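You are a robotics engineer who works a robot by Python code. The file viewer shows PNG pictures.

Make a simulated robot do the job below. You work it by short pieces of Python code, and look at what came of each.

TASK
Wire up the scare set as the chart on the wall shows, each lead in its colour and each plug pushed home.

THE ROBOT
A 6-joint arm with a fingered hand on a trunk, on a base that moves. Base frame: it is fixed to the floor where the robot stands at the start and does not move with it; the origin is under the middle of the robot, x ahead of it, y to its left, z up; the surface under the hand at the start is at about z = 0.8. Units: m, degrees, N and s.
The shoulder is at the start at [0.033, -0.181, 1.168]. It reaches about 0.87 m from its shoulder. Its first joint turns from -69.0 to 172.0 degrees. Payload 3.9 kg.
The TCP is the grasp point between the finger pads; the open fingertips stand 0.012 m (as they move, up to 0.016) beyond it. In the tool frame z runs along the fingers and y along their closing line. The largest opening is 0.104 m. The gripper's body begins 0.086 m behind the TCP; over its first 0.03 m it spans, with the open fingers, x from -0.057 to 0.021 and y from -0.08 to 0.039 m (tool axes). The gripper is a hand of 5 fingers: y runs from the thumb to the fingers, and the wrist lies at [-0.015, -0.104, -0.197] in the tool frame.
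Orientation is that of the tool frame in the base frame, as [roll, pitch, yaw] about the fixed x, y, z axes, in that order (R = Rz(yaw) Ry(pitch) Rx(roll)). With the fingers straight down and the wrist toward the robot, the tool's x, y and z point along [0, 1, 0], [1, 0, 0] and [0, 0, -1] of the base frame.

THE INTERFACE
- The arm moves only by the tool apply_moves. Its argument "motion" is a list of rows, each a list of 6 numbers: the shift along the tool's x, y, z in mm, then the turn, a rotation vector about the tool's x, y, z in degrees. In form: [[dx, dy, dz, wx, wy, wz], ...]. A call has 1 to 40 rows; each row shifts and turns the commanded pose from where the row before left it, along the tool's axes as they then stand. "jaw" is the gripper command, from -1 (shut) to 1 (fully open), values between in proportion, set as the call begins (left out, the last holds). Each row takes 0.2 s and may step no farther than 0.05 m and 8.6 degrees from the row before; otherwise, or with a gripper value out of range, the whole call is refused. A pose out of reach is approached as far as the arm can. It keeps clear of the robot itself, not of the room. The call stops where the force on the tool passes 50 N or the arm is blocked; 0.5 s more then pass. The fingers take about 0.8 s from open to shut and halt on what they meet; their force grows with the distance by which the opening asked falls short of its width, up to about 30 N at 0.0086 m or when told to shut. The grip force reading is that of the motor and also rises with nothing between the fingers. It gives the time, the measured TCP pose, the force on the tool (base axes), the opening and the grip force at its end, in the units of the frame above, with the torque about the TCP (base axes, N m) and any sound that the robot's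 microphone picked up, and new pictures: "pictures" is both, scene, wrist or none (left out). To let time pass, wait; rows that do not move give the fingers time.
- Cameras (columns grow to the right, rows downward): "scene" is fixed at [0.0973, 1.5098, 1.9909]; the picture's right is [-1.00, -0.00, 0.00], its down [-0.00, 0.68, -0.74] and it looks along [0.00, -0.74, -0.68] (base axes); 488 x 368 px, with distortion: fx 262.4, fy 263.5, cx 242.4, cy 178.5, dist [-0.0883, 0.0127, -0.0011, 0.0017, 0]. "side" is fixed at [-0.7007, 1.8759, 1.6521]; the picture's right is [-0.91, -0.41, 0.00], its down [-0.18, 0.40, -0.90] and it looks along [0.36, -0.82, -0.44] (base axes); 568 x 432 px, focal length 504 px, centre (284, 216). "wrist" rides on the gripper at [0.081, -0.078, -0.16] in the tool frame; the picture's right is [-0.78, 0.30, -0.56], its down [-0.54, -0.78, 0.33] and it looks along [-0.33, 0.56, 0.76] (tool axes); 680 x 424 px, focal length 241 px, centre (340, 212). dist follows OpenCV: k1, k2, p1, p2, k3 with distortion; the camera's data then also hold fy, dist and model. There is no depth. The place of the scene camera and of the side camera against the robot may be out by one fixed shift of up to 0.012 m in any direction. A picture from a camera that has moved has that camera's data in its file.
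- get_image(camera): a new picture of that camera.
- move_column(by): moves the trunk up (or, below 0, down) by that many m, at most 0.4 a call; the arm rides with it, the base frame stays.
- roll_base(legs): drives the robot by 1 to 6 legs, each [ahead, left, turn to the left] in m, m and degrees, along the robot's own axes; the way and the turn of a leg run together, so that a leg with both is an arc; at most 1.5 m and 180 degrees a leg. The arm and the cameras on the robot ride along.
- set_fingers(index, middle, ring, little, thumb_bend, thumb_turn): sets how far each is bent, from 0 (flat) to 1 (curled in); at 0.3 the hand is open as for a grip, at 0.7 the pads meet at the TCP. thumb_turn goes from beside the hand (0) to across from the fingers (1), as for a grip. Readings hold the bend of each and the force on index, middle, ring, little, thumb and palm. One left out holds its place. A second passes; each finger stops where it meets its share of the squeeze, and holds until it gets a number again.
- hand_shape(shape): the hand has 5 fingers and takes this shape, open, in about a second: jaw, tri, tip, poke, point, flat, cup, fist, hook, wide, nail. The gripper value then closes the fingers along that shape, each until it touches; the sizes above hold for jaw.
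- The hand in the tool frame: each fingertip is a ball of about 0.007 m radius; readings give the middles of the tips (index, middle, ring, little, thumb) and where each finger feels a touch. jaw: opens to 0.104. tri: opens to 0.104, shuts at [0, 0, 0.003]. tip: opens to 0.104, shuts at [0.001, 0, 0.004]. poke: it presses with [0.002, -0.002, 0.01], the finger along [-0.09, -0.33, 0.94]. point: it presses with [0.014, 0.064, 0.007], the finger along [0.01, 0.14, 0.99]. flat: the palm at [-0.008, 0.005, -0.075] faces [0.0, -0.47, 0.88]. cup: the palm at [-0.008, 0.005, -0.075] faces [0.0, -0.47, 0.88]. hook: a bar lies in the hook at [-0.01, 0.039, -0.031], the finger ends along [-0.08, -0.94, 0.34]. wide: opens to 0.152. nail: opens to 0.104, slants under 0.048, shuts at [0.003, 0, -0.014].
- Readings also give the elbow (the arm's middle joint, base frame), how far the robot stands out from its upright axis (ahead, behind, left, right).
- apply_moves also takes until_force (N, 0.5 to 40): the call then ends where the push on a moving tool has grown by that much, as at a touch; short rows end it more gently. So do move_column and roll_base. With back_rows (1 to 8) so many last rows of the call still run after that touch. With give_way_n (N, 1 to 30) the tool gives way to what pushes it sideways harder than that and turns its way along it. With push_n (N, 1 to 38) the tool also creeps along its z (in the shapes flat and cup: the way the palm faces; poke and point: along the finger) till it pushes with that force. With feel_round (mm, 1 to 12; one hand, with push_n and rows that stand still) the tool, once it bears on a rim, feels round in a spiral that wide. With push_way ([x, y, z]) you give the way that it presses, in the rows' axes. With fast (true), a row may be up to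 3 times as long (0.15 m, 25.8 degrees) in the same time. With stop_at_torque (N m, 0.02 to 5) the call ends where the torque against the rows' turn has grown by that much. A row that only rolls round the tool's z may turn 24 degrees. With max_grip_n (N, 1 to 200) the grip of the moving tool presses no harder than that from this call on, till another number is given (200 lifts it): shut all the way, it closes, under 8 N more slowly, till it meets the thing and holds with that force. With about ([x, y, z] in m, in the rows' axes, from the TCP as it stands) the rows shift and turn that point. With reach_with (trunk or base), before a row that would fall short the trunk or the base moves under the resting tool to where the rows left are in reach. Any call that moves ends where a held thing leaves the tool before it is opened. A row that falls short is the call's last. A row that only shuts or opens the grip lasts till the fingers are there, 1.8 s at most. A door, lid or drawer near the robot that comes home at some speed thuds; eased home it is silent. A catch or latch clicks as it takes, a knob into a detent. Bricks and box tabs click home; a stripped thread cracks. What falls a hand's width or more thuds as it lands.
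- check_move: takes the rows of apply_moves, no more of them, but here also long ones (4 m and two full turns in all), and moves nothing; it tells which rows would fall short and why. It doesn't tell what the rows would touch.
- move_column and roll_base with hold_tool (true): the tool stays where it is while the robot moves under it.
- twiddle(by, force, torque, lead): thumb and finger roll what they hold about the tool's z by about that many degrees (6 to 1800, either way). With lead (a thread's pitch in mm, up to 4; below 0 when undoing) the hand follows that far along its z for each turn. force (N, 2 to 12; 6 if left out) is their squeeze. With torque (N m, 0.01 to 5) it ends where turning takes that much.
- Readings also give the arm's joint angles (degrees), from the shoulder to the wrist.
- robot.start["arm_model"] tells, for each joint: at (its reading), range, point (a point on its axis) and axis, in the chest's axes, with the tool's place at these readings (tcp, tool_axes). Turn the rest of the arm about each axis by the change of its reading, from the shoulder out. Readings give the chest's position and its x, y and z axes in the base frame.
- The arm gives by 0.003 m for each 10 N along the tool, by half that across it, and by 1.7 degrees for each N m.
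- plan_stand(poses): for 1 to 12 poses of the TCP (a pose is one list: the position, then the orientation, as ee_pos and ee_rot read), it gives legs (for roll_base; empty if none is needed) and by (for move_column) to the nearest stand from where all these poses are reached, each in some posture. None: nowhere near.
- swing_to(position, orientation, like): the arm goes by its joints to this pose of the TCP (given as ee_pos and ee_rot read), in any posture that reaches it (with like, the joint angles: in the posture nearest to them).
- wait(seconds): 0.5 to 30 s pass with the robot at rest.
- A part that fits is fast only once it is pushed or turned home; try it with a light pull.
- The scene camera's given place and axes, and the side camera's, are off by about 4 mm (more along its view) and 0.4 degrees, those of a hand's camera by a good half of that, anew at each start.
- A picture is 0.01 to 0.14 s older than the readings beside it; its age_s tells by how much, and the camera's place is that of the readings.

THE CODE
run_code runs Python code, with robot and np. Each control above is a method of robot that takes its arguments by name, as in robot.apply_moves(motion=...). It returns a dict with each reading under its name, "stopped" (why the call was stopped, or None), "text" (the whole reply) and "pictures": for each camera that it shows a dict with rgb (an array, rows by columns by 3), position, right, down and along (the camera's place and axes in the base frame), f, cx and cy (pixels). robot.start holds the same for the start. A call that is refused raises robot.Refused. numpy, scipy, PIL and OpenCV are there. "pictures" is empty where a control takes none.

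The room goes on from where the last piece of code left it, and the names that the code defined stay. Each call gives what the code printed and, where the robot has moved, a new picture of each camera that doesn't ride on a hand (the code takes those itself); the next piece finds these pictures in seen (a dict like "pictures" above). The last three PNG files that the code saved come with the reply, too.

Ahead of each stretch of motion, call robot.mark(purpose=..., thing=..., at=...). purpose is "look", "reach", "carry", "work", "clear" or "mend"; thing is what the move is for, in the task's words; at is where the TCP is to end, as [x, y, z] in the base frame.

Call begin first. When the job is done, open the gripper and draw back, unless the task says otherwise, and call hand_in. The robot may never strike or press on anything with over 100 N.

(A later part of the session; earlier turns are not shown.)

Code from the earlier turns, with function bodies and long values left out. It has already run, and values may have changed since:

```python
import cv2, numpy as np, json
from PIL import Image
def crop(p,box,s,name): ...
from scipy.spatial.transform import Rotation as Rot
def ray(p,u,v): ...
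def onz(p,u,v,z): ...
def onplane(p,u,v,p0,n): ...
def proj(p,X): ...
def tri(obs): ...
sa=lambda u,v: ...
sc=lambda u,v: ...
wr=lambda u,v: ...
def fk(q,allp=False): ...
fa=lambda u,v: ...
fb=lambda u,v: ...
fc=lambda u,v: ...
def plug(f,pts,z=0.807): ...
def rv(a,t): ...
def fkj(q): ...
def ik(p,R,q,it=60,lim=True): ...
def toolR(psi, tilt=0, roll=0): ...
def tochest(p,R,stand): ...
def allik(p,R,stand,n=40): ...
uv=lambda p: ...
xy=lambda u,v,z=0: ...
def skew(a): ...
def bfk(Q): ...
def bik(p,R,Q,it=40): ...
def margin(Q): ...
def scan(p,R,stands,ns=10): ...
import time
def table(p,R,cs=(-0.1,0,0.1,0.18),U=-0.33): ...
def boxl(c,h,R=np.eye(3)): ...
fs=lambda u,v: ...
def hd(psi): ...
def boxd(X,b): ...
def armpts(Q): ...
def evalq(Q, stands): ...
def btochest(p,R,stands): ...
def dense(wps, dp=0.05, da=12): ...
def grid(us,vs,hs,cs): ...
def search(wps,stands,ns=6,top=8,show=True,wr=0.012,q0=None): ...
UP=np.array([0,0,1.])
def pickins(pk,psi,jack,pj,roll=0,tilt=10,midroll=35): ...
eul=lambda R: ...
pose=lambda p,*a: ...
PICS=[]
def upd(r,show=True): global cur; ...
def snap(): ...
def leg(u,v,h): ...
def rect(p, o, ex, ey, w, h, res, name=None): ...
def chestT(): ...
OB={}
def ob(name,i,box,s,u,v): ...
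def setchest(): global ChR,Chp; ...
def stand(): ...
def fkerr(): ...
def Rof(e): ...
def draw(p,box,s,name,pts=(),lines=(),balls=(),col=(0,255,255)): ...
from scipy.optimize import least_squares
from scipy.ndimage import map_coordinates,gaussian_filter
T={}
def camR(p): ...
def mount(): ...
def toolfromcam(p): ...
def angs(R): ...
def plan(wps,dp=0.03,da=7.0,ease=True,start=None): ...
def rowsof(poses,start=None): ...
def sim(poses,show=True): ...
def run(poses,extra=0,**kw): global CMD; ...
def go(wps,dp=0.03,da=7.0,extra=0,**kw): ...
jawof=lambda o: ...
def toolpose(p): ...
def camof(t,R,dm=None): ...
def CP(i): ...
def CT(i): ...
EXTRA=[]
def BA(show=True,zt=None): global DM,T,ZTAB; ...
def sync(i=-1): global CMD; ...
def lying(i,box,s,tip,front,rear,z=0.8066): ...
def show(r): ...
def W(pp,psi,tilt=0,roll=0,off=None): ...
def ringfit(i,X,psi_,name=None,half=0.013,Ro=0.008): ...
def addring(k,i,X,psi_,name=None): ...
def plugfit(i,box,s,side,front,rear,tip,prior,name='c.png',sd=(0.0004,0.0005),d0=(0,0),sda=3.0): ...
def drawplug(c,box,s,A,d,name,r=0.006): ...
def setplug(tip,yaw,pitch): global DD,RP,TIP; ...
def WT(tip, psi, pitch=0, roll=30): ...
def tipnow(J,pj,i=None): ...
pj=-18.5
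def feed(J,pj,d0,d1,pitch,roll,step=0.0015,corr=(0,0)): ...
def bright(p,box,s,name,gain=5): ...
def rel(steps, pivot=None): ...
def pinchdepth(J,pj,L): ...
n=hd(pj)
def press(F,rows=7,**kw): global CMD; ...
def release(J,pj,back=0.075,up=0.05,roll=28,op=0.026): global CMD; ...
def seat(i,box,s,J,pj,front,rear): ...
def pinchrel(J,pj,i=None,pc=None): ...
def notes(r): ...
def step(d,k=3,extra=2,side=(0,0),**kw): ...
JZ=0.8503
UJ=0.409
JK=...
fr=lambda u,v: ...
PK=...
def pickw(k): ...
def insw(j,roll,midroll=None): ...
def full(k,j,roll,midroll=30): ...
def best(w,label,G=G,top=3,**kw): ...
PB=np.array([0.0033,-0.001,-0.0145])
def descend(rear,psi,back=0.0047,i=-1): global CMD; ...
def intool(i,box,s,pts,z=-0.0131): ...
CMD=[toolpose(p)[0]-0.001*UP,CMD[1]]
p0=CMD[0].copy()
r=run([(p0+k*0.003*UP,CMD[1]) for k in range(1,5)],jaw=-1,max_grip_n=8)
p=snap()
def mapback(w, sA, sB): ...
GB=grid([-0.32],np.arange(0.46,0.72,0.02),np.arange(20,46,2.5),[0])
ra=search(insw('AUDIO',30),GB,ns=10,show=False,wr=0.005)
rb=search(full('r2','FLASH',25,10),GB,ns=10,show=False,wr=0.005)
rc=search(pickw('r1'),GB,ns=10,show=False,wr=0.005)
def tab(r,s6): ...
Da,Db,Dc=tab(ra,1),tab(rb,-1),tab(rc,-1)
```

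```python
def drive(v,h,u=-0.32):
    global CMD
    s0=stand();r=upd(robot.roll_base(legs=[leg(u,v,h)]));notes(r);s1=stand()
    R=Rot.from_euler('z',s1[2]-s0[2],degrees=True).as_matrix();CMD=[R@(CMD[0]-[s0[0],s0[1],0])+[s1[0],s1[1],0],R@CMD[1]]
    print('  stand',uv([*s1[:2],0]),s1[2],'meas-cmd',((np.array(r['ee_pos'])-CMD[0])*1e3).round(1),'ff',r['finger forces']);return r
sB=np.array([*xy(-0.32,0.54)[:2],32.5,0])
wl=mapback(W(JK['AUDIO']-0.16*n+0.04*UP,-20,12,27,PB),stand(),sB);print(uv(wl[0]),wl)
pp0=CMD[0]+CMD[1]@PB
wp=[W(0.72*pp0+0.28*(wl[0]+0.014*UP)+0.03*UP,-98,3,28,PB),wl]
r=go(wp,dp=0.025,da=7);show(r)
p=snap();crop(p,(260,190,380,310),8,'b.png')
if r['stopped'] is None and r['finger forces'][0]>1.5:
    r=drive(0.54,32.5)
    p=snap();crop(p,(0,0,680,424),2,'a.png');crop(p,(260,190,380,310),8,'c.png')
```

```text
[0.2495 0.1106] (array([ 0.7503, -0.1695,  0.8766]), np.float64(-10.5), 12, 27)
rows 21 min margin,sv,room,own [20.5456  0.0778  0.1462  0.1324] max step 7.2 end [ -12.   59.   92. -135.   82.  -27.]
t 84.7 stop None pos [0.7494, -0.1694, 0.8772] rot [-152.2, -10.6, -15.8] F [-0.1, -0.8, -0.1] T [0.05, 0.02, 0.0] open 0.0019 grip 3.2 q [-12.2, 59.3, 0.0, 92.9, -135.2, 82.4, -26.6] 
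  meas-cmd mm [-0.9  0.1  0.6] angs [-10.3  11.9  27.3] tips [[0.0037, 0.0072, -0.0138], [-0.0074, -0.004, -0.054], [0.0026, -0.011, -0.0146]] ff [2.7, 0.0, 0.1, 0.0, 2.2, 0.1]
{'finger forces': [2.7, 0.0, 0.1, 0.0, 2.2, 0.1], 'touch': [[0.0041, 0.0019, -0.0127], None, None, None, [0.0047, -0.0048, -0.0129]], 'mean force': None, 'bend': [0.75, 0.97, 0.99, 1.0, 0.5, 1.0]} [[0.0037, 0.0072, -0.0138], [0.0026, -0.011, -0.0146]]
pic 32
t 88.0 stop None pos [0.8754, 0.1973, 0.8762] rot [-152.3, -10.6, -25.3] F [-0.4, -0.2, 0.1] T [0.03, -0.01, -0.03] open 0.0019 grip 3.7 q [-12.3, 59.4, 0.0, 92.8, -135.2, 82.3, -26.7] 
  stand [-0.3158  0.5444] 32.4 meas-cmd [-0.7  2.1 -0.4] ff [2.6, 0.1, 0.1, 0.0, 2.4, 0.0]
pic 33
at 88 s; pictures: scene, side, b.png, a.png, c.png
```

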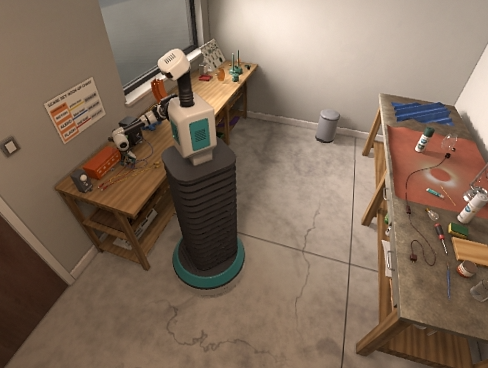

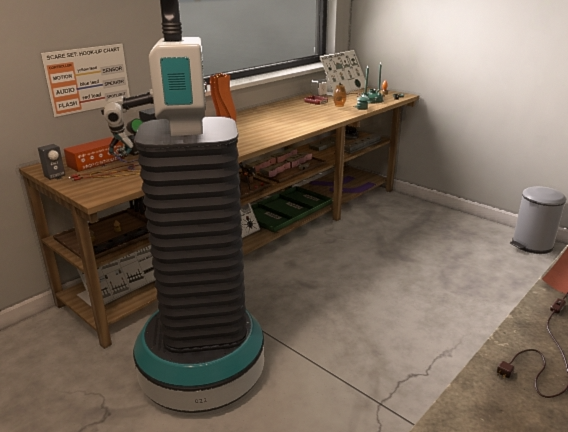

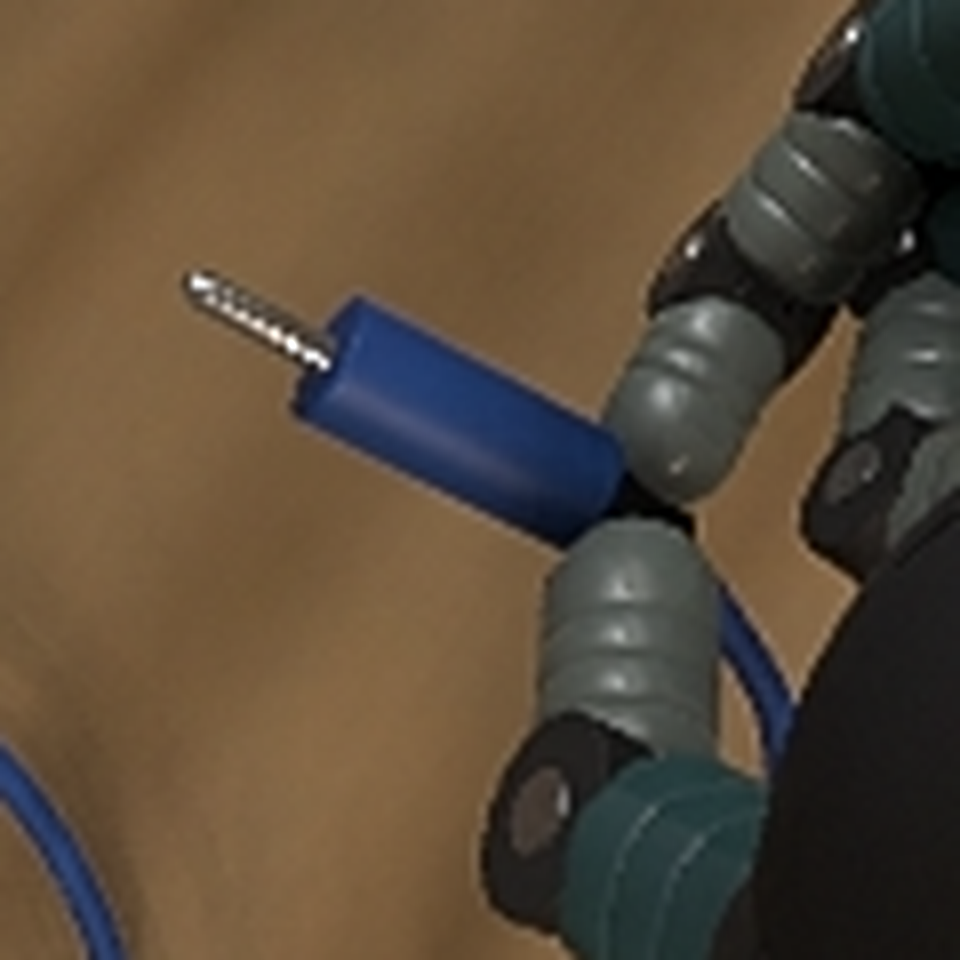

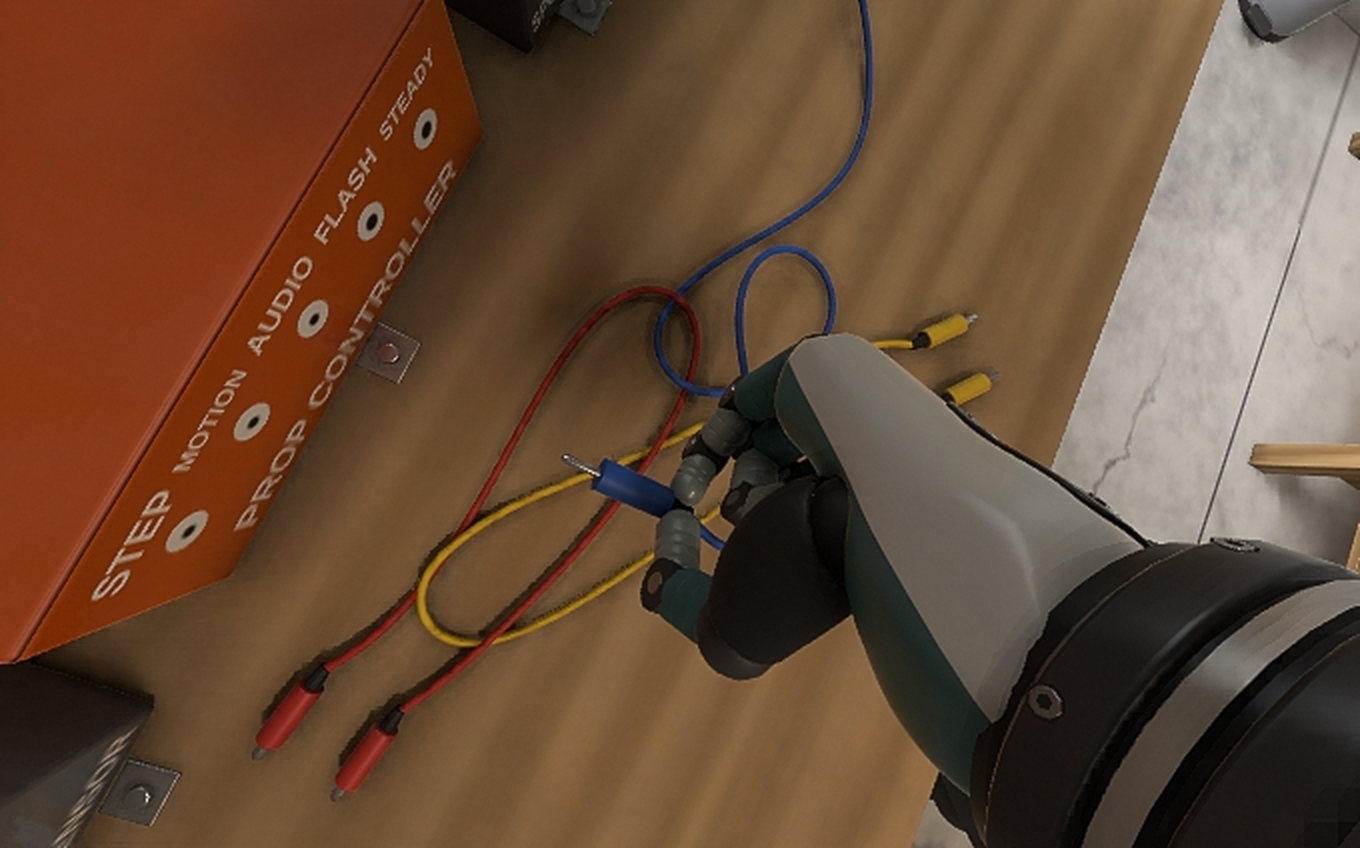

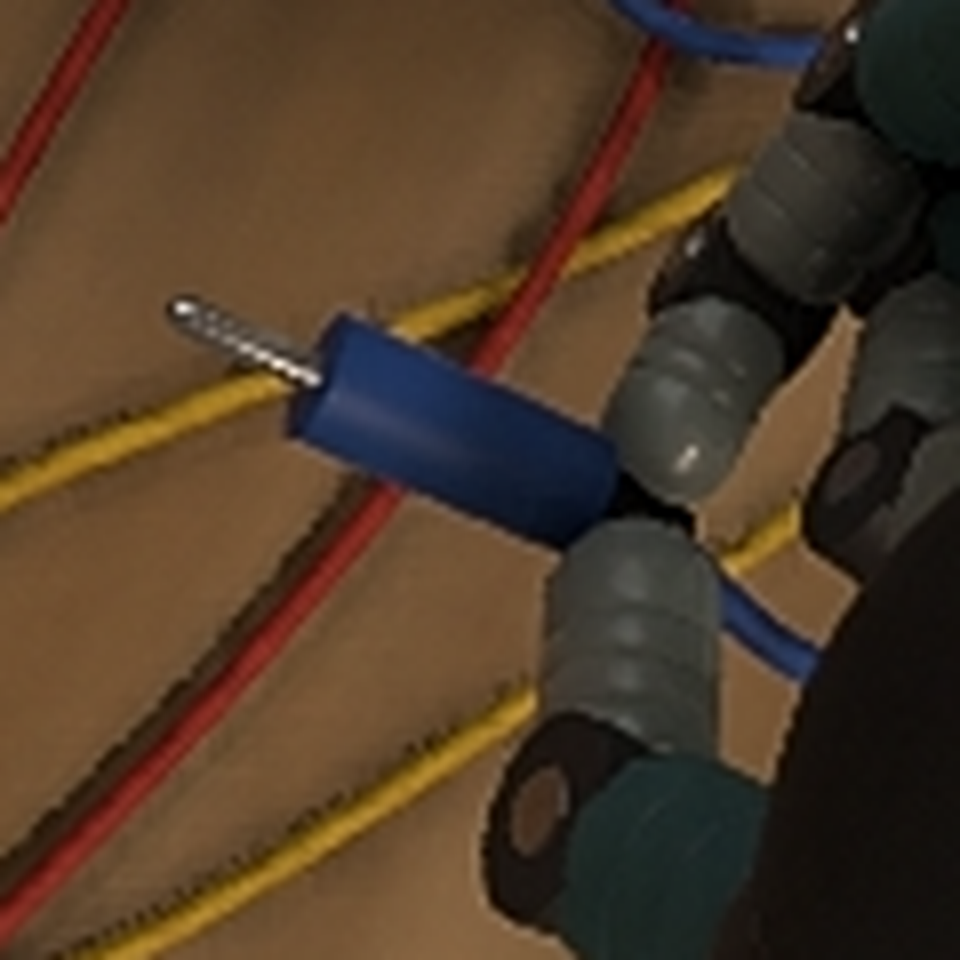

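```python
def holefit(i,u,v,R=6.0):
    # dark hole in the pale ring: weighted centroid
    g=PICS[i]['rgb'].astype(float);g=(g[...,1]+g[...,2])/2
    for it in range(3):
        U,V=np.meshgrid(np.arange(int(u)-8,int(u)+9),np.arange(int(v)-8,int(v)+9));G=g[V,U]
        from scipy.ndimage import label
        hi=np.percentile(G,80);lo=G[6:11,6:11].min();m=G<lo+0.6*(hi-lo);L,_=label(m);k=np.unravel_index(np.argmin(G[6:11,6:11]),(5,5));comp=L==L[k[0]+6,k[1]+6]
        w=np.clip(lo+0.6*(hi-lo)-G,0,None)*comp;u=(w*(U+.5)).sum()/w.sum();v=(w*(V+.5)).sum()/w.sum()
    return u,v,comp.sum()
NAMES=['STEP','MOTION','AUDIO','FLASH','STEADY']
for k,(u,v) in zip(NAMES,[(188,532),(253,422),(314,319),(372,221),(427,130)]):
    u,v,a=holefit(33,u/2,v/2);OB[k]=[(33,u,v)];print(k,u,v,a,uv(onz(CP(33),u,v,JZ)))
for k in NAMES:
    X=onz(CP(33),*OB[k][0][1:],JZ)
    if k in('STEP','MOTION','STEADY'):addring(k,1,X,pj)
    addring(k,2,X,pj)
ob('y1tip',2,(145,255),14,124,465);ob('y2tip',2,(145,255),14,378,638)
crop(PICS[33],(120,325,210,405),12,'a.png');BX2=(275,215,347,263);crop(PICS[33],BX2,16,'b.png')
crop(PICS[33],(60,40,240,300),4,'c.png')
```

```text
STEP 94.46619556913674 265.8233384262796 22 [0.4099 0.5768]
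MOTION 126.72272727272727 211.28535353535352 22 [0.4096 0.5317]
AUDIO 157.1880043033889 159.79747175901022 19 [0.4092 0.4866]
FLASH 185.9891529230951 111.11015546491696 34 [0.4088 0.4416]
STEADY 213.25383202655928 65.046090273363 31 [0.4085 0.3965]
STEP 1 [345.0379 155.7897] [ 0.   -0.    7.89  4.06] 12.3
STEP 2 [309.2306 187.8815] [ 0.06 -0.21  8.25  3.2 ] 12.0
MOTION 1 [347.6956 173.2828] [ 0.01 -0.01  7.66  3.29] 14.8
MOTION 2 [310.5865 202.495 ] [ 0.21 -0.32  8.    2.52] 17.4
AUDIO 2 [311.8217 217.7467] [-0.    0.04  8.54  2.92] 16.8
FLASH 2 [313.3054 233.634 ] [-0.01  0.56  9.13  0.93] 14.5
STEADY 1 [356.0389 231.5578] [-0.   -0.01  7.58  3.83] 12.2
STEADY 2 [314.5937 250.1903] [-0.04  0.17  8.43  2.5 ] 20.0
at 88 s; pictures: a.png, b.png, c.png
```

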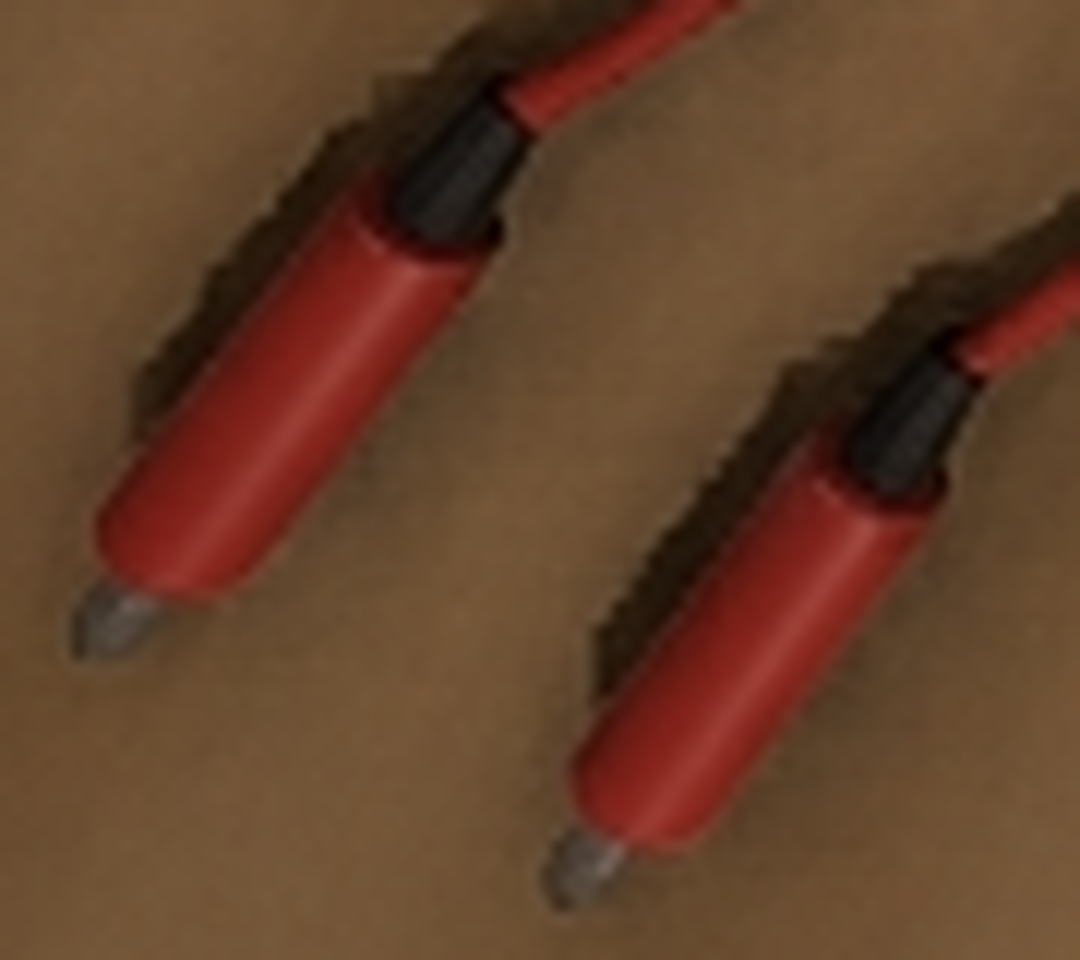

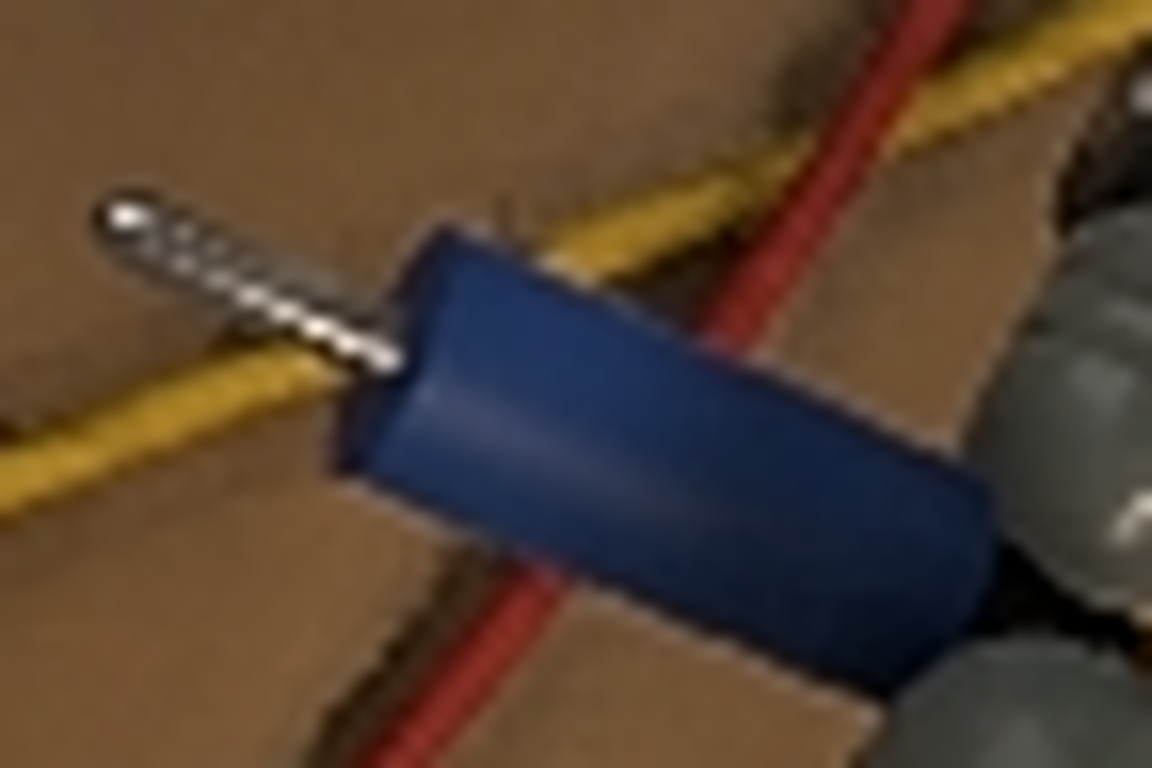

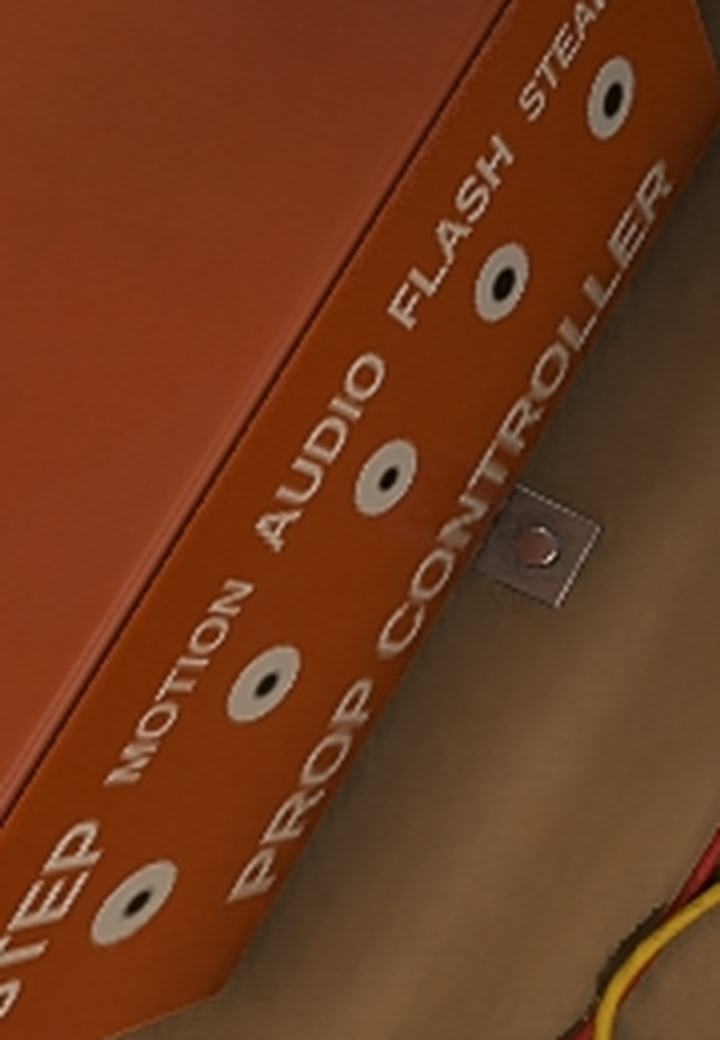

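```python
def rowc(X,z,dm):
    r=[]
    for a,b in zip(NAMES[:-1],NAMES[1:]):r+=[(np.linalg.norm(X[a]-X[b])-0.045)/0.0002,(X[a][2]-X[b][2])/0.0001]
    for a,b,c in zip(NAMES[:-2],NAMES[1:-1],NAMES[2:]):r+=list((X[a]+X[c]-2*X[b])[:2]/0.0001)
    r.append((X['AUDIO'][2]-X['spk'][2])/0.0007)
    return np.array(r)
EXTRA[:]=[rowc]
for k in('FLASH',):OB[k]=[o for o in OB[k] if o[0]!=2]+[(2,313.2,233.7)]
BA(show=NAMES+['spk'],zt=(0.7999,0.0005));d=T['STEP']-T['STEADY'];print('face',np.degrees(np.arctan2(d[1],d[0]))-90)
A,d=plugfit(33,BX2,16,[(470,232),(700,335),(960,470),(365,482),(600,595),(860,705)],[(405,275),(345,410),(338,455)],[(995,530),(975,615),(930,670)],(97,203),(0.0038,-0.0016,-0.0128),d0=(-4,0),sda=4)
```

```text
cost 22.6 n 113 mount mm [ 0.2 -1.6  1.5] deg [-0.11  0.12 -0.04] sd [0.5 0.6 0.8] table 0.8001 0.4
STEP [1.0505 0.2219 0.8506] [0.6 0.6 0.9] [(33, -0.0, -0.0), (1, 0.2, 0.0), (2, -0.2, 0.1)]
MOTION [1.0359 0.1793 0.8506] [0.5 0.5 0.9] [(33, -0.0, -0.0), (1, 0.0, -0.1), (2, -0.2, 0.1)]
AUDIO [1.0214 0.1367 0.8506] [0.5 0.5 0.9] [(33, -0.0, -0.0), (2, -0.1, 0.0)]
FLASH [1.0068 0.0941 0.8506] [0.5 0.5 0.9] [(33, -0.0, 0.0), (2, -0.1, -0.0)]
STEADY [0.9922 0.0515 0.8506] [0.6 0.5 0.9] [(33, -0.0, 0.0), (1, 0.1, 0.0), (2, -0.1, 0.1)]
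spk [ 0.9097 -0.1901  0.8505] [0.4 0.4 0.9] [(0, 0.1, -0.2), (1, 0.2, 0.1), (2, -0.1, 0.1), (18, 0.0, -0.1), (19, 0.1, 0.3), (20, -0.3, 0.1), (24, 0.1, -0.3)]
face -18.87863821304137
front [36.6 -4.  -6.7] yaw,pitch [-2.3  9.1] r 5.95 sd [0.3 0.4 0.8 0.7 1.5 0.1] cost 14.9 tip [50.4 -4.5 -4.4]
at 88 s; pictures: c.png
```

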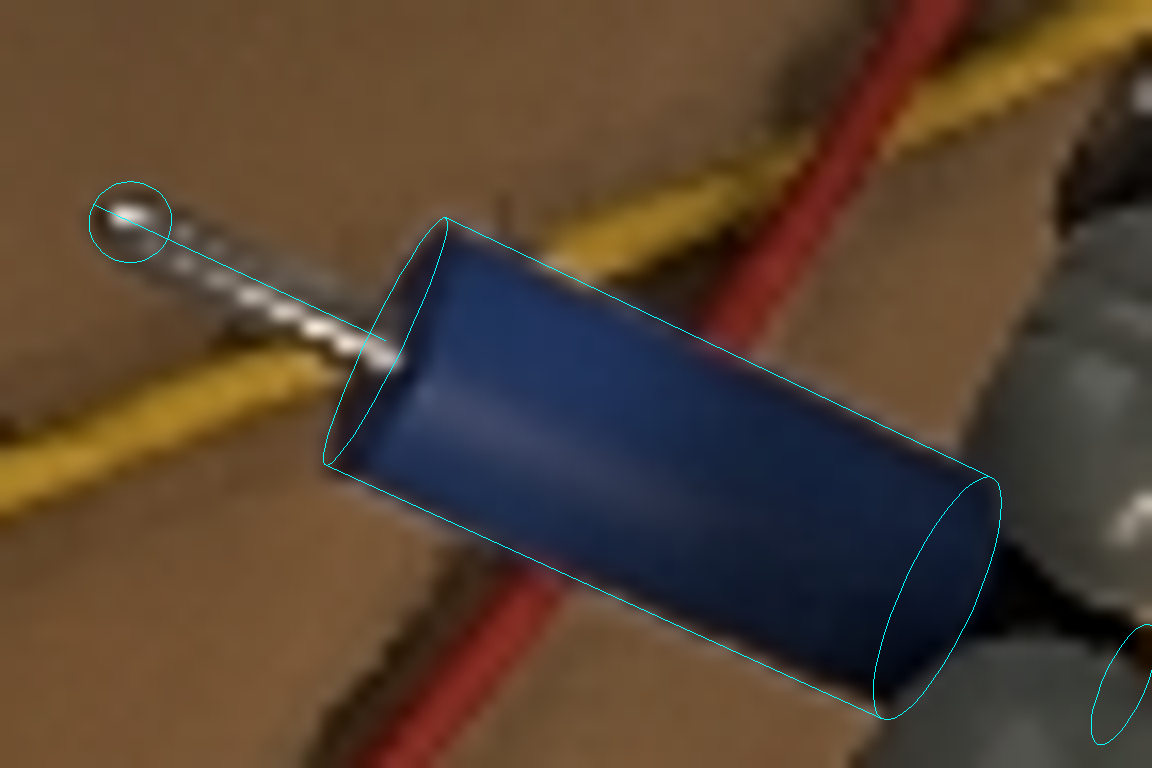

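```python
def widths(i,F,Rr,col='blue',rng_=(0.12,0.9),nb=4,verbose=True):
    # F,Rr: rough pixel places of the front and rear face centres
    im=PICS[i]['rgb'].astype(float);F=np.array(F);Rr=np.array(Rr);a=(Rr-F);L=np.linalg.norm(a);a/=L;b=np.array([-a[1],a[0]])
    ss=np.arange(rng_[0]*L,rng_[1]*L,0.5);tt=np.arange(-15,15.01,0.25)
    X=F+ss[:,None,None]*a+tt[None,:,None]*b
    I=np.stack([map_coordinates(im[...,k],[X[...,1]-.5,X[...,0]-.5],order=1) for k in range(3)],-1)
    if col=='blue':f=I[...,0]-0.33*I[...,2]
    out=[]
    for sg in(-1,1):
        bg=f[:,(tt*sg>12)&(tt*sg<14.1)].mean(1);fg=f[:,(tt*sg>5.4)&(tt*sg<6.1)].mean(1)
        m=(tt*sg>=6)&(tt*sg<=12);out.append(6+((bg[:,None]-f[:,m])/(bg-fg)[:,None]).mean(1)*6)
    w=out[0]+out[1];c=(out[1]-out[0])/2
    if verbose:print(i,'w',[np.median(x).round(2) for x in np.array_split(w,nb)],'c',[np.median(x).round(2) for x in np.array_split(c,nb)])
    return F+ss[:,None]*a-out[0][:,None]*b,F+ss[:,None]*a+out[1][:,None]*b
q=lambda box,s,u,v:(box[0]+u/s,box[1]+v/s)
widths(28,q((280,190),8,194,333),q((280,190),8,438,484))
widths(29,q((280,190),8,178,363),q((280,190),8,432,495))
widths(30,q((280,190),8,167,368),q((280,190),8,428,495))
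widths(31,q((280,190),8,167,368),q((280,190),8,428,495))
widths(32,q((260,190),8,326,356),q((260,190),8,590,492))
widths(33,q((260,190),8,316,376),q((260,190),8,588,497));
ims=[np.array(Image.fromarray(PICS[i]['rgb']).crop((278,218,342,264)).resize((640,460),Image.BICUBIC)) for i in(29,31,32,33)]
Image.fromarray(np.vstack([np.hstack(ims[:2]),np.hstack(ims[2:])])).save('a.png')
```

```text
28 w [np.float64(19.53), np.float64(19.15), np.float64(18.19), np.float64(16.77)] c [np.float64(0.47), np.float64(0.22), np.float64(0.04), np.float64(0.65)]
29 w [np.float64(19.25), np.float64(19.11), np.float64(18.45), np.float64(17.59)] c [np.float64(0.12), np.float64(0.08), np.float64(0.01), np.float64(-0.06)]
30 w [np.float64(17.4), np.float64(17.26), np.float64(17.02), np.float64(16.2)] c [np.float64(0.18), np.float64(0.22), np.float64(0.28), np.float64(0.14)]
31 w [np.float64(17.08), np.float64(16.94), np.float64(16.57), np.float64(16.32)] c [np.float64(-0.01), np.float64(0.15), np.float64(-0.01), np.float64(0.01)]
32 w [np.float64(17.07), np.float64(16.78), np.float64(16.5), np.float64(16.13)] c [np.float64(0.1), np.float64(0.23), np.float64(0.16), np.float64(0.19)]
33 w [np.float64(16.23), np.float64(16.43), np.float64(16.42), np.float64(16.16)] c [np.float64(-0.08), np.float64(-0.0), np.float64(-0.09), np.float64(-0.03)]
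at 88 s; pictures: a.png
```

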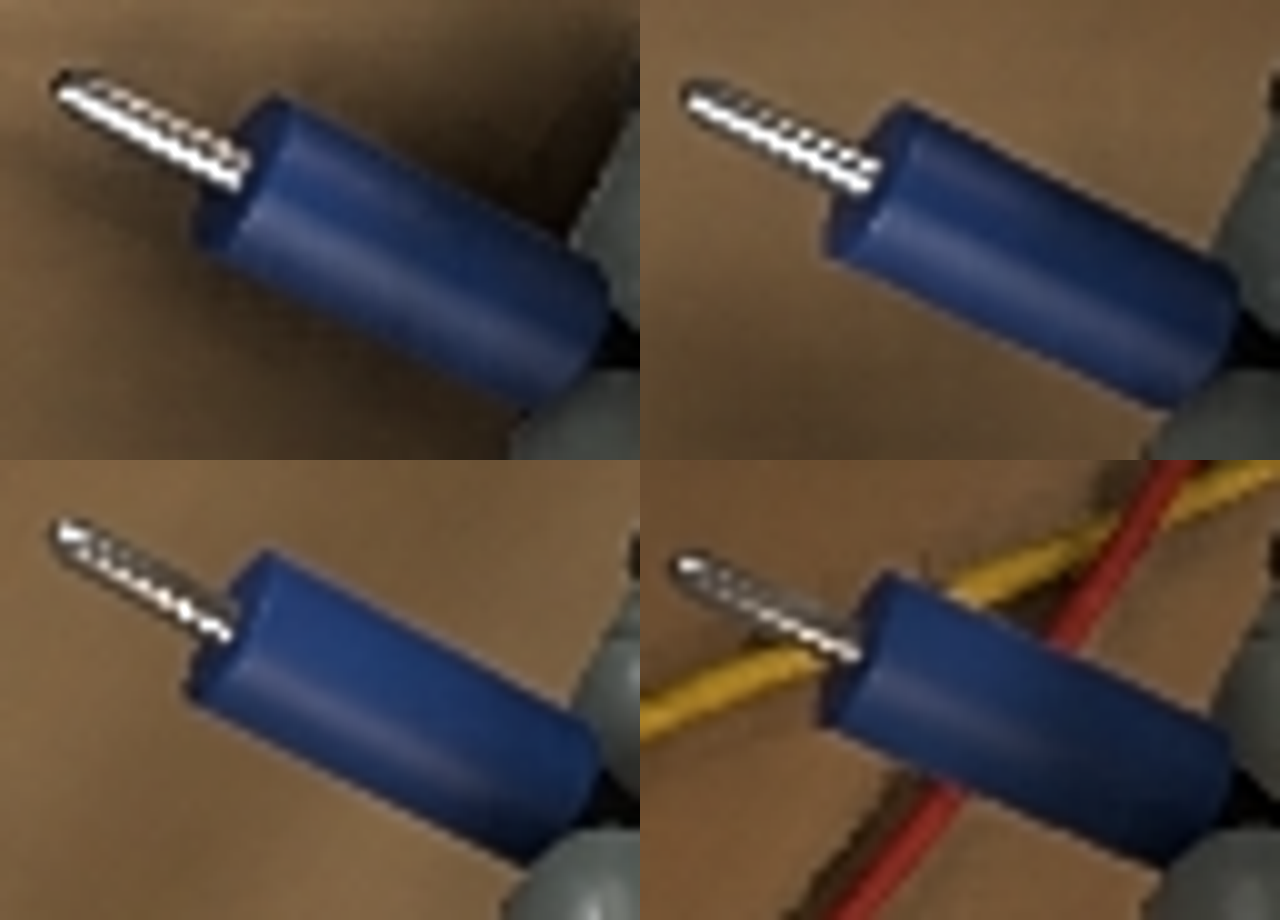

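```python
def renderfit(i,x0,pinch,Lp=0.014,rp=0.00175,name=None,sdp=(0.0004,0.0005),cam=None,fixr=True,excl=None,verbose=True):
    # x0: front face x (mm), yaw, pitch; pinch: prior point on the axis (tool frame)
    c=cam or CT(i);im=PICS[i]['rgb'].astype(float);o=c['position'];ss=3
    def model(x):
        d=np.array([1,np.tan(np.radians(x[1])),np.tan(np.radians(x[2]))]);d/=np.linalg.norm(d)
        Pn=np.array([pinch[0],x[3]*1e-3,x[4]*1e-3]);return Pn+d*(x[0]*1e-3-pinch[0])/d[0],d
    x=np.array([*x0,pinch[1]*1e3,pinch[2]*1e3,6.0,0.6,0.6,Lp*1e3],float)
    for outer in range(2):
        A,d=model(x);E=proj(c,[A+(Lp+0.002)*d,A-0.028*d]);lo=np.floor(E.min(0)-15).astype(int);hi=np.ceil(E.max(0)+15).astype(int)
        U,V=np.meshgrid((np.arange(lo[0]*ss,hi[0]*ss)+.5)/ss,(np.arange(lo[1]*ss,hi[1]*ss)+.5)/ss)
        D=((U-340)/241.2)[...,None]*c['right']+((V-212)/241.2)[...,None]*c['down']+c['along'];D/=np.linalg.norm(D,axis=-1,keepdims=True)
        dn=lambda M:M.reshape(M.shape[0]//ss,ss,M.shape[1]//ss,ss,-1).mean((1,3))
        def coords(A,d):
            # per ray: signed distance from the axis, place along the axis of the nearest approach, cot of the angle
            nn=np.cross(D,d);s_=np.linalg.norm(nn,axis=-1);nn/=s_[...,None];b=nn@(o-A)
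            cs=D@d;w=o-A;t=((w@d)*cs-D@w)/(1-cs**2);return b,w@d+t*cs,cs/s_
        b,s,ct=coords(A,d);back=0.021 if excl is None else excl
        m=dn((((np.abs(b)<0.0085)&(s>-back)&(s<0.004))|((np.abs(b)<0.004)&(s>0)&(s<Lp+0.0025)))[...,None].astype(float))[...,0]>0.5
        G=im[lo[1]:hi[1],lo[0]:hi[0]][m];Un=(U-U.mean())/30;Vn=(V-V.mean())/30;Wt=np.ones(len(G))
        sg=lambda t:np.clip(0.5+t/0.0003,0,1)
        def basis(x):
            A,d=model(x);r=x[5]*1e-3;L=x[8]*1e-3;b,s,ct=coords(A,d)
            h=np.sqrt(np.maximum(r*r-b*b,0));s_in=s-h*ct;s_out=s+h*ct
            inr=sg(r-np.abs(b));body=inr*sg(-np.minimum(s_in,s_out));side=inr*sg(-s_in);face=np.clip(body-side,0,1)
            hp=np.sqrt(np.maximum(rp*rp-b*b,0));sn=1/np.sqrt(1+ct**2)
            pin=sg(rp-np.hypot(b,np.maximum(s-(L-rp),0)*sn))*sg(s-hp*ct)*(1-side)
            face=face*(1-pin);bg=np.clip(1-side-face-pin,0,1)
            hat=lambda t,k,n:np.clip(1-np.abs((t+1)/2*(n-1)-k),0,1)
            tb=np.clip(b/r,-1,1);tp=np.clip(b/rp,-1,1)
            B=[side*hat(tb,k,9) for k in range(9)]+[side*s/0.02,side*s/0.02*tb,face,face*tb]+[pin*hat(tp,k,4) for k in range(4)]+[bg*q for q in(1,Un,Vn,Un*Un,Un*Vn,Vn*Vn,np.exp(-np.abs(b)/0.006))]
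            B=dn(np.stack(B,-1));g1=gaussian_filter(B,(abs(x[6]),abs(x[6]),0),truncate=3);g2=gaussian_filter(g1,(1.2,1.2,0),truncate=3)
            return (g1+x[7]*(g1-g2))[m]
        def res(x):
            B=basis(x);Bw=B*Wt[:,None];C=np.linalg.solve(Bw.T@Bw+1e-4*np.eye(B.shape[1]),Bw.T@(G*Wt[:,None]));e=(B@C-G)
            res.e=e;return np.r_[(e*Wt[:,None]).ravel()/8,(x[3]-pinch[1]*1e3)/sdp[0]*1e-3,(x[4]-pinch[2]*1e3)/sdp[1]*1e-3,(x[5]-RB)/(0.02 if fixr else 0.5),(x[6]-0.6)/0.1,(x[7]-0.6)/0.3,(x[8]-Lp*1e3)/0.1]
        for it in range(2):
            res(x);Wt=1/np.sqrt(1+(np.linalg.norm(res.e,axis=1)/14)**2)
            def jac(x):
                r0=res(x);hs=[.05,.1,.25,.05,.05,.03,.02,.05,.05];return np.stack([(res(x+np.eye(9)[k]*hs[k])-r0)/hs[k] for k in range(9)],1)
            so=least_squares(res,x,jac=jac,max_nfev=8);x=so.x
    A,d=model(x);sd=np.sqrt(np.diag(np.linalg.inv(so.jac.T@so.jac)))
    if verbose:print(i,'front x %.1f yaw %.1f pitch %.1f pinch %.1f %.1f r %.2f psf %.2f %.2f L %.1f'%tuple(x),'| sd pitch %.1f'%sd[2],'tip',((A+Lp*d)*1e3).round(1),'rms %.1f'%np.sqrt(np.median(res.e**2)))
    if name:drawplug(c,BX2,16,A,d,name)
    return A,d,x
RB=6.0
t=time.time()
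for i,x0,pn in[(28,(36.9,-0.7,0),(0.0038,-0.0018,-0.0131)),(29,(36.5,-3,0),(0.0038,-0.0016,-0.0131)),(30,(37,-3,1),(0.0038,-0.0018,-0.0128)),(31,(37,-3,1),(0.0038,-0.0018,-0.0128)),(32,(37,-1,3),(0.0038,-0.0016,-0.0128)),(33,(36.6,-3,7),(0.0038,-0.0016,-0.0128))]:
    renderfit(i,x0,pn,fixr=False)
for i in(16,17,18,19):renderfit(i,(23.6,-3.5,-1),(0.003,-0.0033,-0.0128),fixr=False,excl=0.012)
print(time.time()-t)
```

```text
28 front x 37.0 yaw -0.5 pitch -0.6 pinch -2.1 -13.3 r 6.25 psf 0.35 -0.04 L 13.8 | sd pitch 0.2 tip [ 51.   -2.5 -13.8] rms 3.0
29 front x 35.1 yaw -1.9 pitch 6.3 pinch -1.7 -11.5 r 6.49 psf 0.53 -0.33 L 13.9 | sd pitch 0.3 tip [49.  -3.2 -6.5] rms 3.1
30 front x 35.8 yaw -2.1 pitch 8.5 pinch -1.3 -12.9 r 7.17 psf 0.80 0.16 L 13.9 | sd pitch 0.3 tip [49.6 -3.  -6. ] rms 3.3
31 front x 36.2 yaw -3.0 pitch 6.6 pinch -1.3 -13.1 r 7.14 psf 0.54 0.06 L 13.9 | sd pitch 0.2 tip [50.1 -3.7 -7.7] rms 3.4
32 front x 36.4 yaw 0.4 pitch 9.0 pinch -1.6 -13.4 r 7.20 psf 0.49 -0.41 L 13.9 | sd pitch 0.3 tip [50.2 -1.3 -6.1] rms 3.1
33 front x 36.7 yaw -5.1 pitch 4.3 pinch -2.1 -11.4 r 5.90 psf 0.48 -0.40 L 14.0 | sd pitch 0.3 tip [50.6 -6.3 -7.9] rms 3.6
16 front x 23.2 yaw -1.7 pitch 1.0 pinch -3.6 -11.6 r 6.25 psf 0.41 0.07 L 13.7 | sd pitch 0.3 tip [ 37.2  -4.6 -11. ] rms 2.6
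17 front x 23.3 yaw 0.3 pitch 0.5 pinch -3.4 -11.1 r 5.88 psf 0.35 0.10 L 13.8 | sd pitch 0.2 tip [ 37.3  -3.2 -10.8] rms 2.4
18 front x 23.4 yaw 1.1 pitch 4.6 pinch -4.3 -12.7 r 6.25 psf 0.34 0.01 L 13.8 | sd pitch 0.3 tip [ 37.4  -3.7 -10. ] rms 2.3
19 front x 23.1 yaw -0.0 pitch 3.5 pinch -3.9 -11.9 r 6.34 psf 0.38 0.41 L 13.9 | sd pitch 0.3 tip [37.  -3.9 -9.8] rms 2.6
96.37833070755005
at 88 s; pictures: none, as the robot has not moved
```

```python
def renderfit(i,x0,pinch,Lp=0.014,rp=0.00175,name=None,sdp=(0.0004,0.0005),cam=None,sdr=0.03,excl=None,verbose=True,psf=(0.5,0.5),sdpsf=1.0,flat=False):
    c=cam or CT(i);im=PICS[i]['rgb'].astype(float);o=c['position'];ss=3
    def model(x):
        d=np.array([1,np.tan(np.radians(x[1])),np.tan(np.radians(x[2]))]);d/=np.linalg.norm(d)
        Pn=np.array([pinch[0],x[3]*1e-3,x[4]*1e-3]);return Pn+d*(x[0]*1e-3-pinch[0])/d[0],d
    x=np.array([*x0,pinch[1]*1e3,pinch[2]*1e3,RB,*psf,Lp*1e3],float)
    for outer in range(2):
        A,d=model(x);E=proj(c,[A+(Lp+0.002)*d,A-0.024*d]);lo=np.floor(E.min(0)-14).astype(int);hi=np.ceil(E.max(0)+14).astype(int)
        U,V=np.meshgrid((np.arange(lo[0]*ss,hi[0]*ss)+.5)/ss,(np.arange(lo[1]*ss,hi[1]*ss)+.5)/ss)
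        D=((U-340)/241.2)[...,None]*c['right']+((V-212)/241.2)[...,None]*c['down']+c['along'];D/=np.linalg.norm(D,axis=-1,keepdims=True)
        dn=lambda M:M.reshape(M.shape[0]//ss,ss,M.shape[1]//ss,ss,-1).mean((1,3))
        def coords(A,d):
            nn=np.cross(D,d);s_=np.linalg.norm(nn,axis=-1);nn/=s_[...,None];b=nn@(o-A)
            cs=D@d;w=o-A;t=((w@d)*cs-D@w)/(1-cs**2);return b,w@d+t*cs,cs/s_
        b,s,ct=coords(A,d);back=0.021 if excl is None else excl
        msk=lambda M:dn(M[...,None].astype(float))[...,0]>0.5
        m=msk(((np.abs(b)<0.0085)&(s>-back)&(s<0.004))|((np.abs(b)<0.0045)&(s>0)&(s<Lp+0.0025)))
        sub=im[lo[1]:hi[1],lo[0]:hi[0]];G=sub[m];Un=(U-U.mean())/30;Vn=(V-V.mean())/30
        px=sub[msk((np.abs(b)<0.005)&(s>-back)&(s<-0.004))];sat=(px.max(1)-px.min(1))/px.max(1);Cb=np.median(px[sat>=np.percentile(sat,60)],0);Cb/=np.linalg.norm(Cb)
        Cw=np.median(sub[msk((np.abs(b)>0.0075)&(np.abs(b)<0.0095)&(s>-back)&(s<Lp))],0);Cw/=np.linalg.norm(Cw);Cg=np.array([1,0.95,0.9])/1.65
        Wt=np.ones(len(G));Wp=np.where(msk((np.abs(b)<rp)&(s>0))[m],0.35,1.0)
        sg=lambda t:np.clip(0.5+t/0.0003,0,1)
        def basis(x):
            A,d=model(x);r=x[5]*1e-3;L=x[8]*1e-3;b,s,ct=coords(A,d)
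            h=np.sqrt(np.maximum(r*r-b*b,0));s_in=s-h*ct;s_out=s+h*ct
            inr=sg(r-np.abs(b));body=inr*sg(-np.minimum(s_in,s_out));side=inr*sg(-s_in);face=np.clip(body-side,0,1)
            hp=np.sqrt(np.maximum(rp*rp-b*b,0));sn=1/np.sqrt(1+ct**2)
            pin=(sg(rp-np.abs(b))*sg(L-s+hp*np.abs(ct)) if flat else sg(rp-np.hypot(b,np.maximum(s-(L-rp),0)*sn)))*sg(s-hp*ct)*(1-side)
            face=face*(1-pin);bg=np.clip(1-side-face-pin,0,1)
            hat=lambda t,k,n:np.clip(1-np.abs((t+1)/2*(n-1)-k),0,1)
            tb=np.clip(b/r,-1,1);tp=np.clip(b/rp,-1,1)
            B1=[side*hat(tb,k,6) for k in range(6)]+[side*s/0.02,side*s/0.02*tb,face,face*tb]
            B2=[side*hat(tb,k,9) for k in range(1,8)]+[face,side]+[pin*hat(tp,k,5) for k in range(5)]
            B3=[bg*q for q in(1,Un,Vn,Un*Un,Un*Vn,Vn*Vn,np.exp(-np.abs(b)/0.006))]
            B=dn(np.stack(B1+B2+B3,-1));g1=gaussian_filter(B,(abs(x[6]),abs(x[6]),0),truncate=4);g2=gaussian_filter(g1,(1.1,1.1,0),truncate=3)
            col=np.array([Cb]*len(B1)+[Cg]*len(B2)+[Cw]*len(B3))
            return (g1+x[7]*(g1-g2))[m][:,None,:]*col.T[None]
        def res(x):
            B=basis(x);w=Wt*Wp;Bw=(B*w[:,None,None]).reshape(-1,B.shape[2]);C=np.linalg.solve(Bw.T@Bw+1e-4*np.eye(B.shape[2]),Bw.T@(G*w[:,None]).ravel());e=B@C-G
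            res.e=e;return np.r_[(e*w[:,None]).ravel()/8,(x[3]-pinch[1]*1e3)/sdp[0]*1e-3,(x[4]-pinch[2]*1e3)/sdp[1]*1e-3,(x[5]-RB)/sdr,(x[6]-psf[0])/0.1/sdpsf,(x[7]-psf[1])/0.3/sdpsf,(x[8]-Lp*1e3)/0.1]
        for it in range(2):
            res(x);Wt=1/np.sqrt(1+(np.linalg.norm(res.e,axis=1)/(30 if outer+it==0 else 14))**2)
            def jac(x):
                r0=res(x);hs=[.05,.1,.25,.05,.05,.03,.02,.05,.05];return np.stack([(res(x+np.eye(9)[k]*hs[k])-r0)/hs[k] for k in range(9)],1)
            so=least_squares(res,x,jac=jac,max_nfev=4);x=so.x
    A,d=model(x);sd=np.sqrt(np.diag(np.linalg.inv(so.jac.T@so.jac)))
    if verbose:print(i,'front x %.1f yaw %.1f pitch %.1f pinch %.1f %.1f r %.2f psf %.2f %.2f L %.1f'%tuple(x),'| sd pitch %.1f'%sd[2],'tip',((A+Lp*d)*1e3).round(1),'rms %.1f'%np.sqrt(np.median(res.e**2)))
    if name:drawplug(c,BX2,16,A,d,name)
    return A,d,x
t=time.time()
for i,x0,pn in[(28,(36.9,-0.7,0),(0.0038,-0.0018,-0.0131)),(29,(36.5,-3,0),(0.0038,-0.0016,-0.0131)),(30,(37,-3,1),(0.0038,-0.0018,-0.0128)),(31,(37,-3,1),(0.0038,-0.0018,-0.0128)),(32,(37,-1,3),(0.0038,-0.0016,-0.0128)),(33,(36.6,-3,7),(0.0038,-0.0016,-0.0128))]:
    renderfit(i,x0,pn,sdr=0.3)
for i in(16,17,18,19):renderfit(i,(23.6,-3.5,-1),(0.003,-0.0033,-0.0128),sdr=0.3,excl=0.012)
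print(time.time()-t)
```

```text
28 front x 36.2 yaw 0.6 pitch 1.0 pinch -1.6 -12.0 r 6.29 psf 0.41 -0.27 L 14.0 | sd pitch 0.2 tip [ 50.2  -1.  -11.2] rms 3.2
29 front x 35.8 yaw -0.0 pitch 5.9 pinch -2.3 -13.2 r 6.36 psf 0.28 -1.22 L 13.9 | sd pitch 0.3 tip [49.7 -2.3 -8.5] rms 4.1
30 front x 35.6 yaw 0.6 pitch 12.6 pinch -2.1 -14.5 r 7.40 psf 0.37 -1.16 L 13.9 | sd pitch 0.3 tip [49.3 -1.6 -4.3] rms 4.3
31 front x 35.1 yaw -0.4 pitch 11.2 pinch -1.2 -12.0 r 7.66 psf 0.75 -0.92 L 13.9 | sd pitch 0.5 tip [48.8 -1.5 -3.1] rms 4.4
32 front x 35.0 yaw 2.6 pitch 13.0 pinch -1.5 -11.6 r 7.46 psf 0.42 -1.18 L 14.0 | sd pitch 0.4 tip [48.7  0.5 -1.3] rms 4.2
33 front x 34.9 yaw 0.2 pitch 15.8 pinch -2.3 -11.6 r 5.76 psf 0.62 -0.98 L 14.0 | sd pitch 0.1 tip [48.4 -2.1  1.1] rms 3.9
16 front x 23.3 yaw -0.9 pitch 1.1 pinch -3.9 -11.8 r 6.23 psf 0.53 -0.03 L 14.0 | sd pitch 0.4 tip [ 37.3  -4.4 -11.2] rms 2.8
17 front x 23.5 yaw -0.4 pitch 0.5 pinch -3.6 -11.7 r 5.84 psf 0.37 -0.10 L 14.0 | sd pitch 0.3 tip [ 37.5  -3.8 -11.5] rms 2.6
18 front x 22.9 yaw 0.7 pitch 5.7 pinch -4.3 -12.1 r 6.75 psf 0.36 -0.24 L 14.0 | sd pitch 0.3 tip [36.9 -3.9 -8.8] rms 2.5
19 front x 23.0 yaw 0.1 pitch 5.1 pinch -4.4 -12.3 r 6.77 psf 0.42 0.10 L 14.0 | sd pitch 0.3 tip [36.9 -4.4 -9.3] rms 2.6
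50.00596642494202
at 88 s; pictures: none, as the robot has not moved
```

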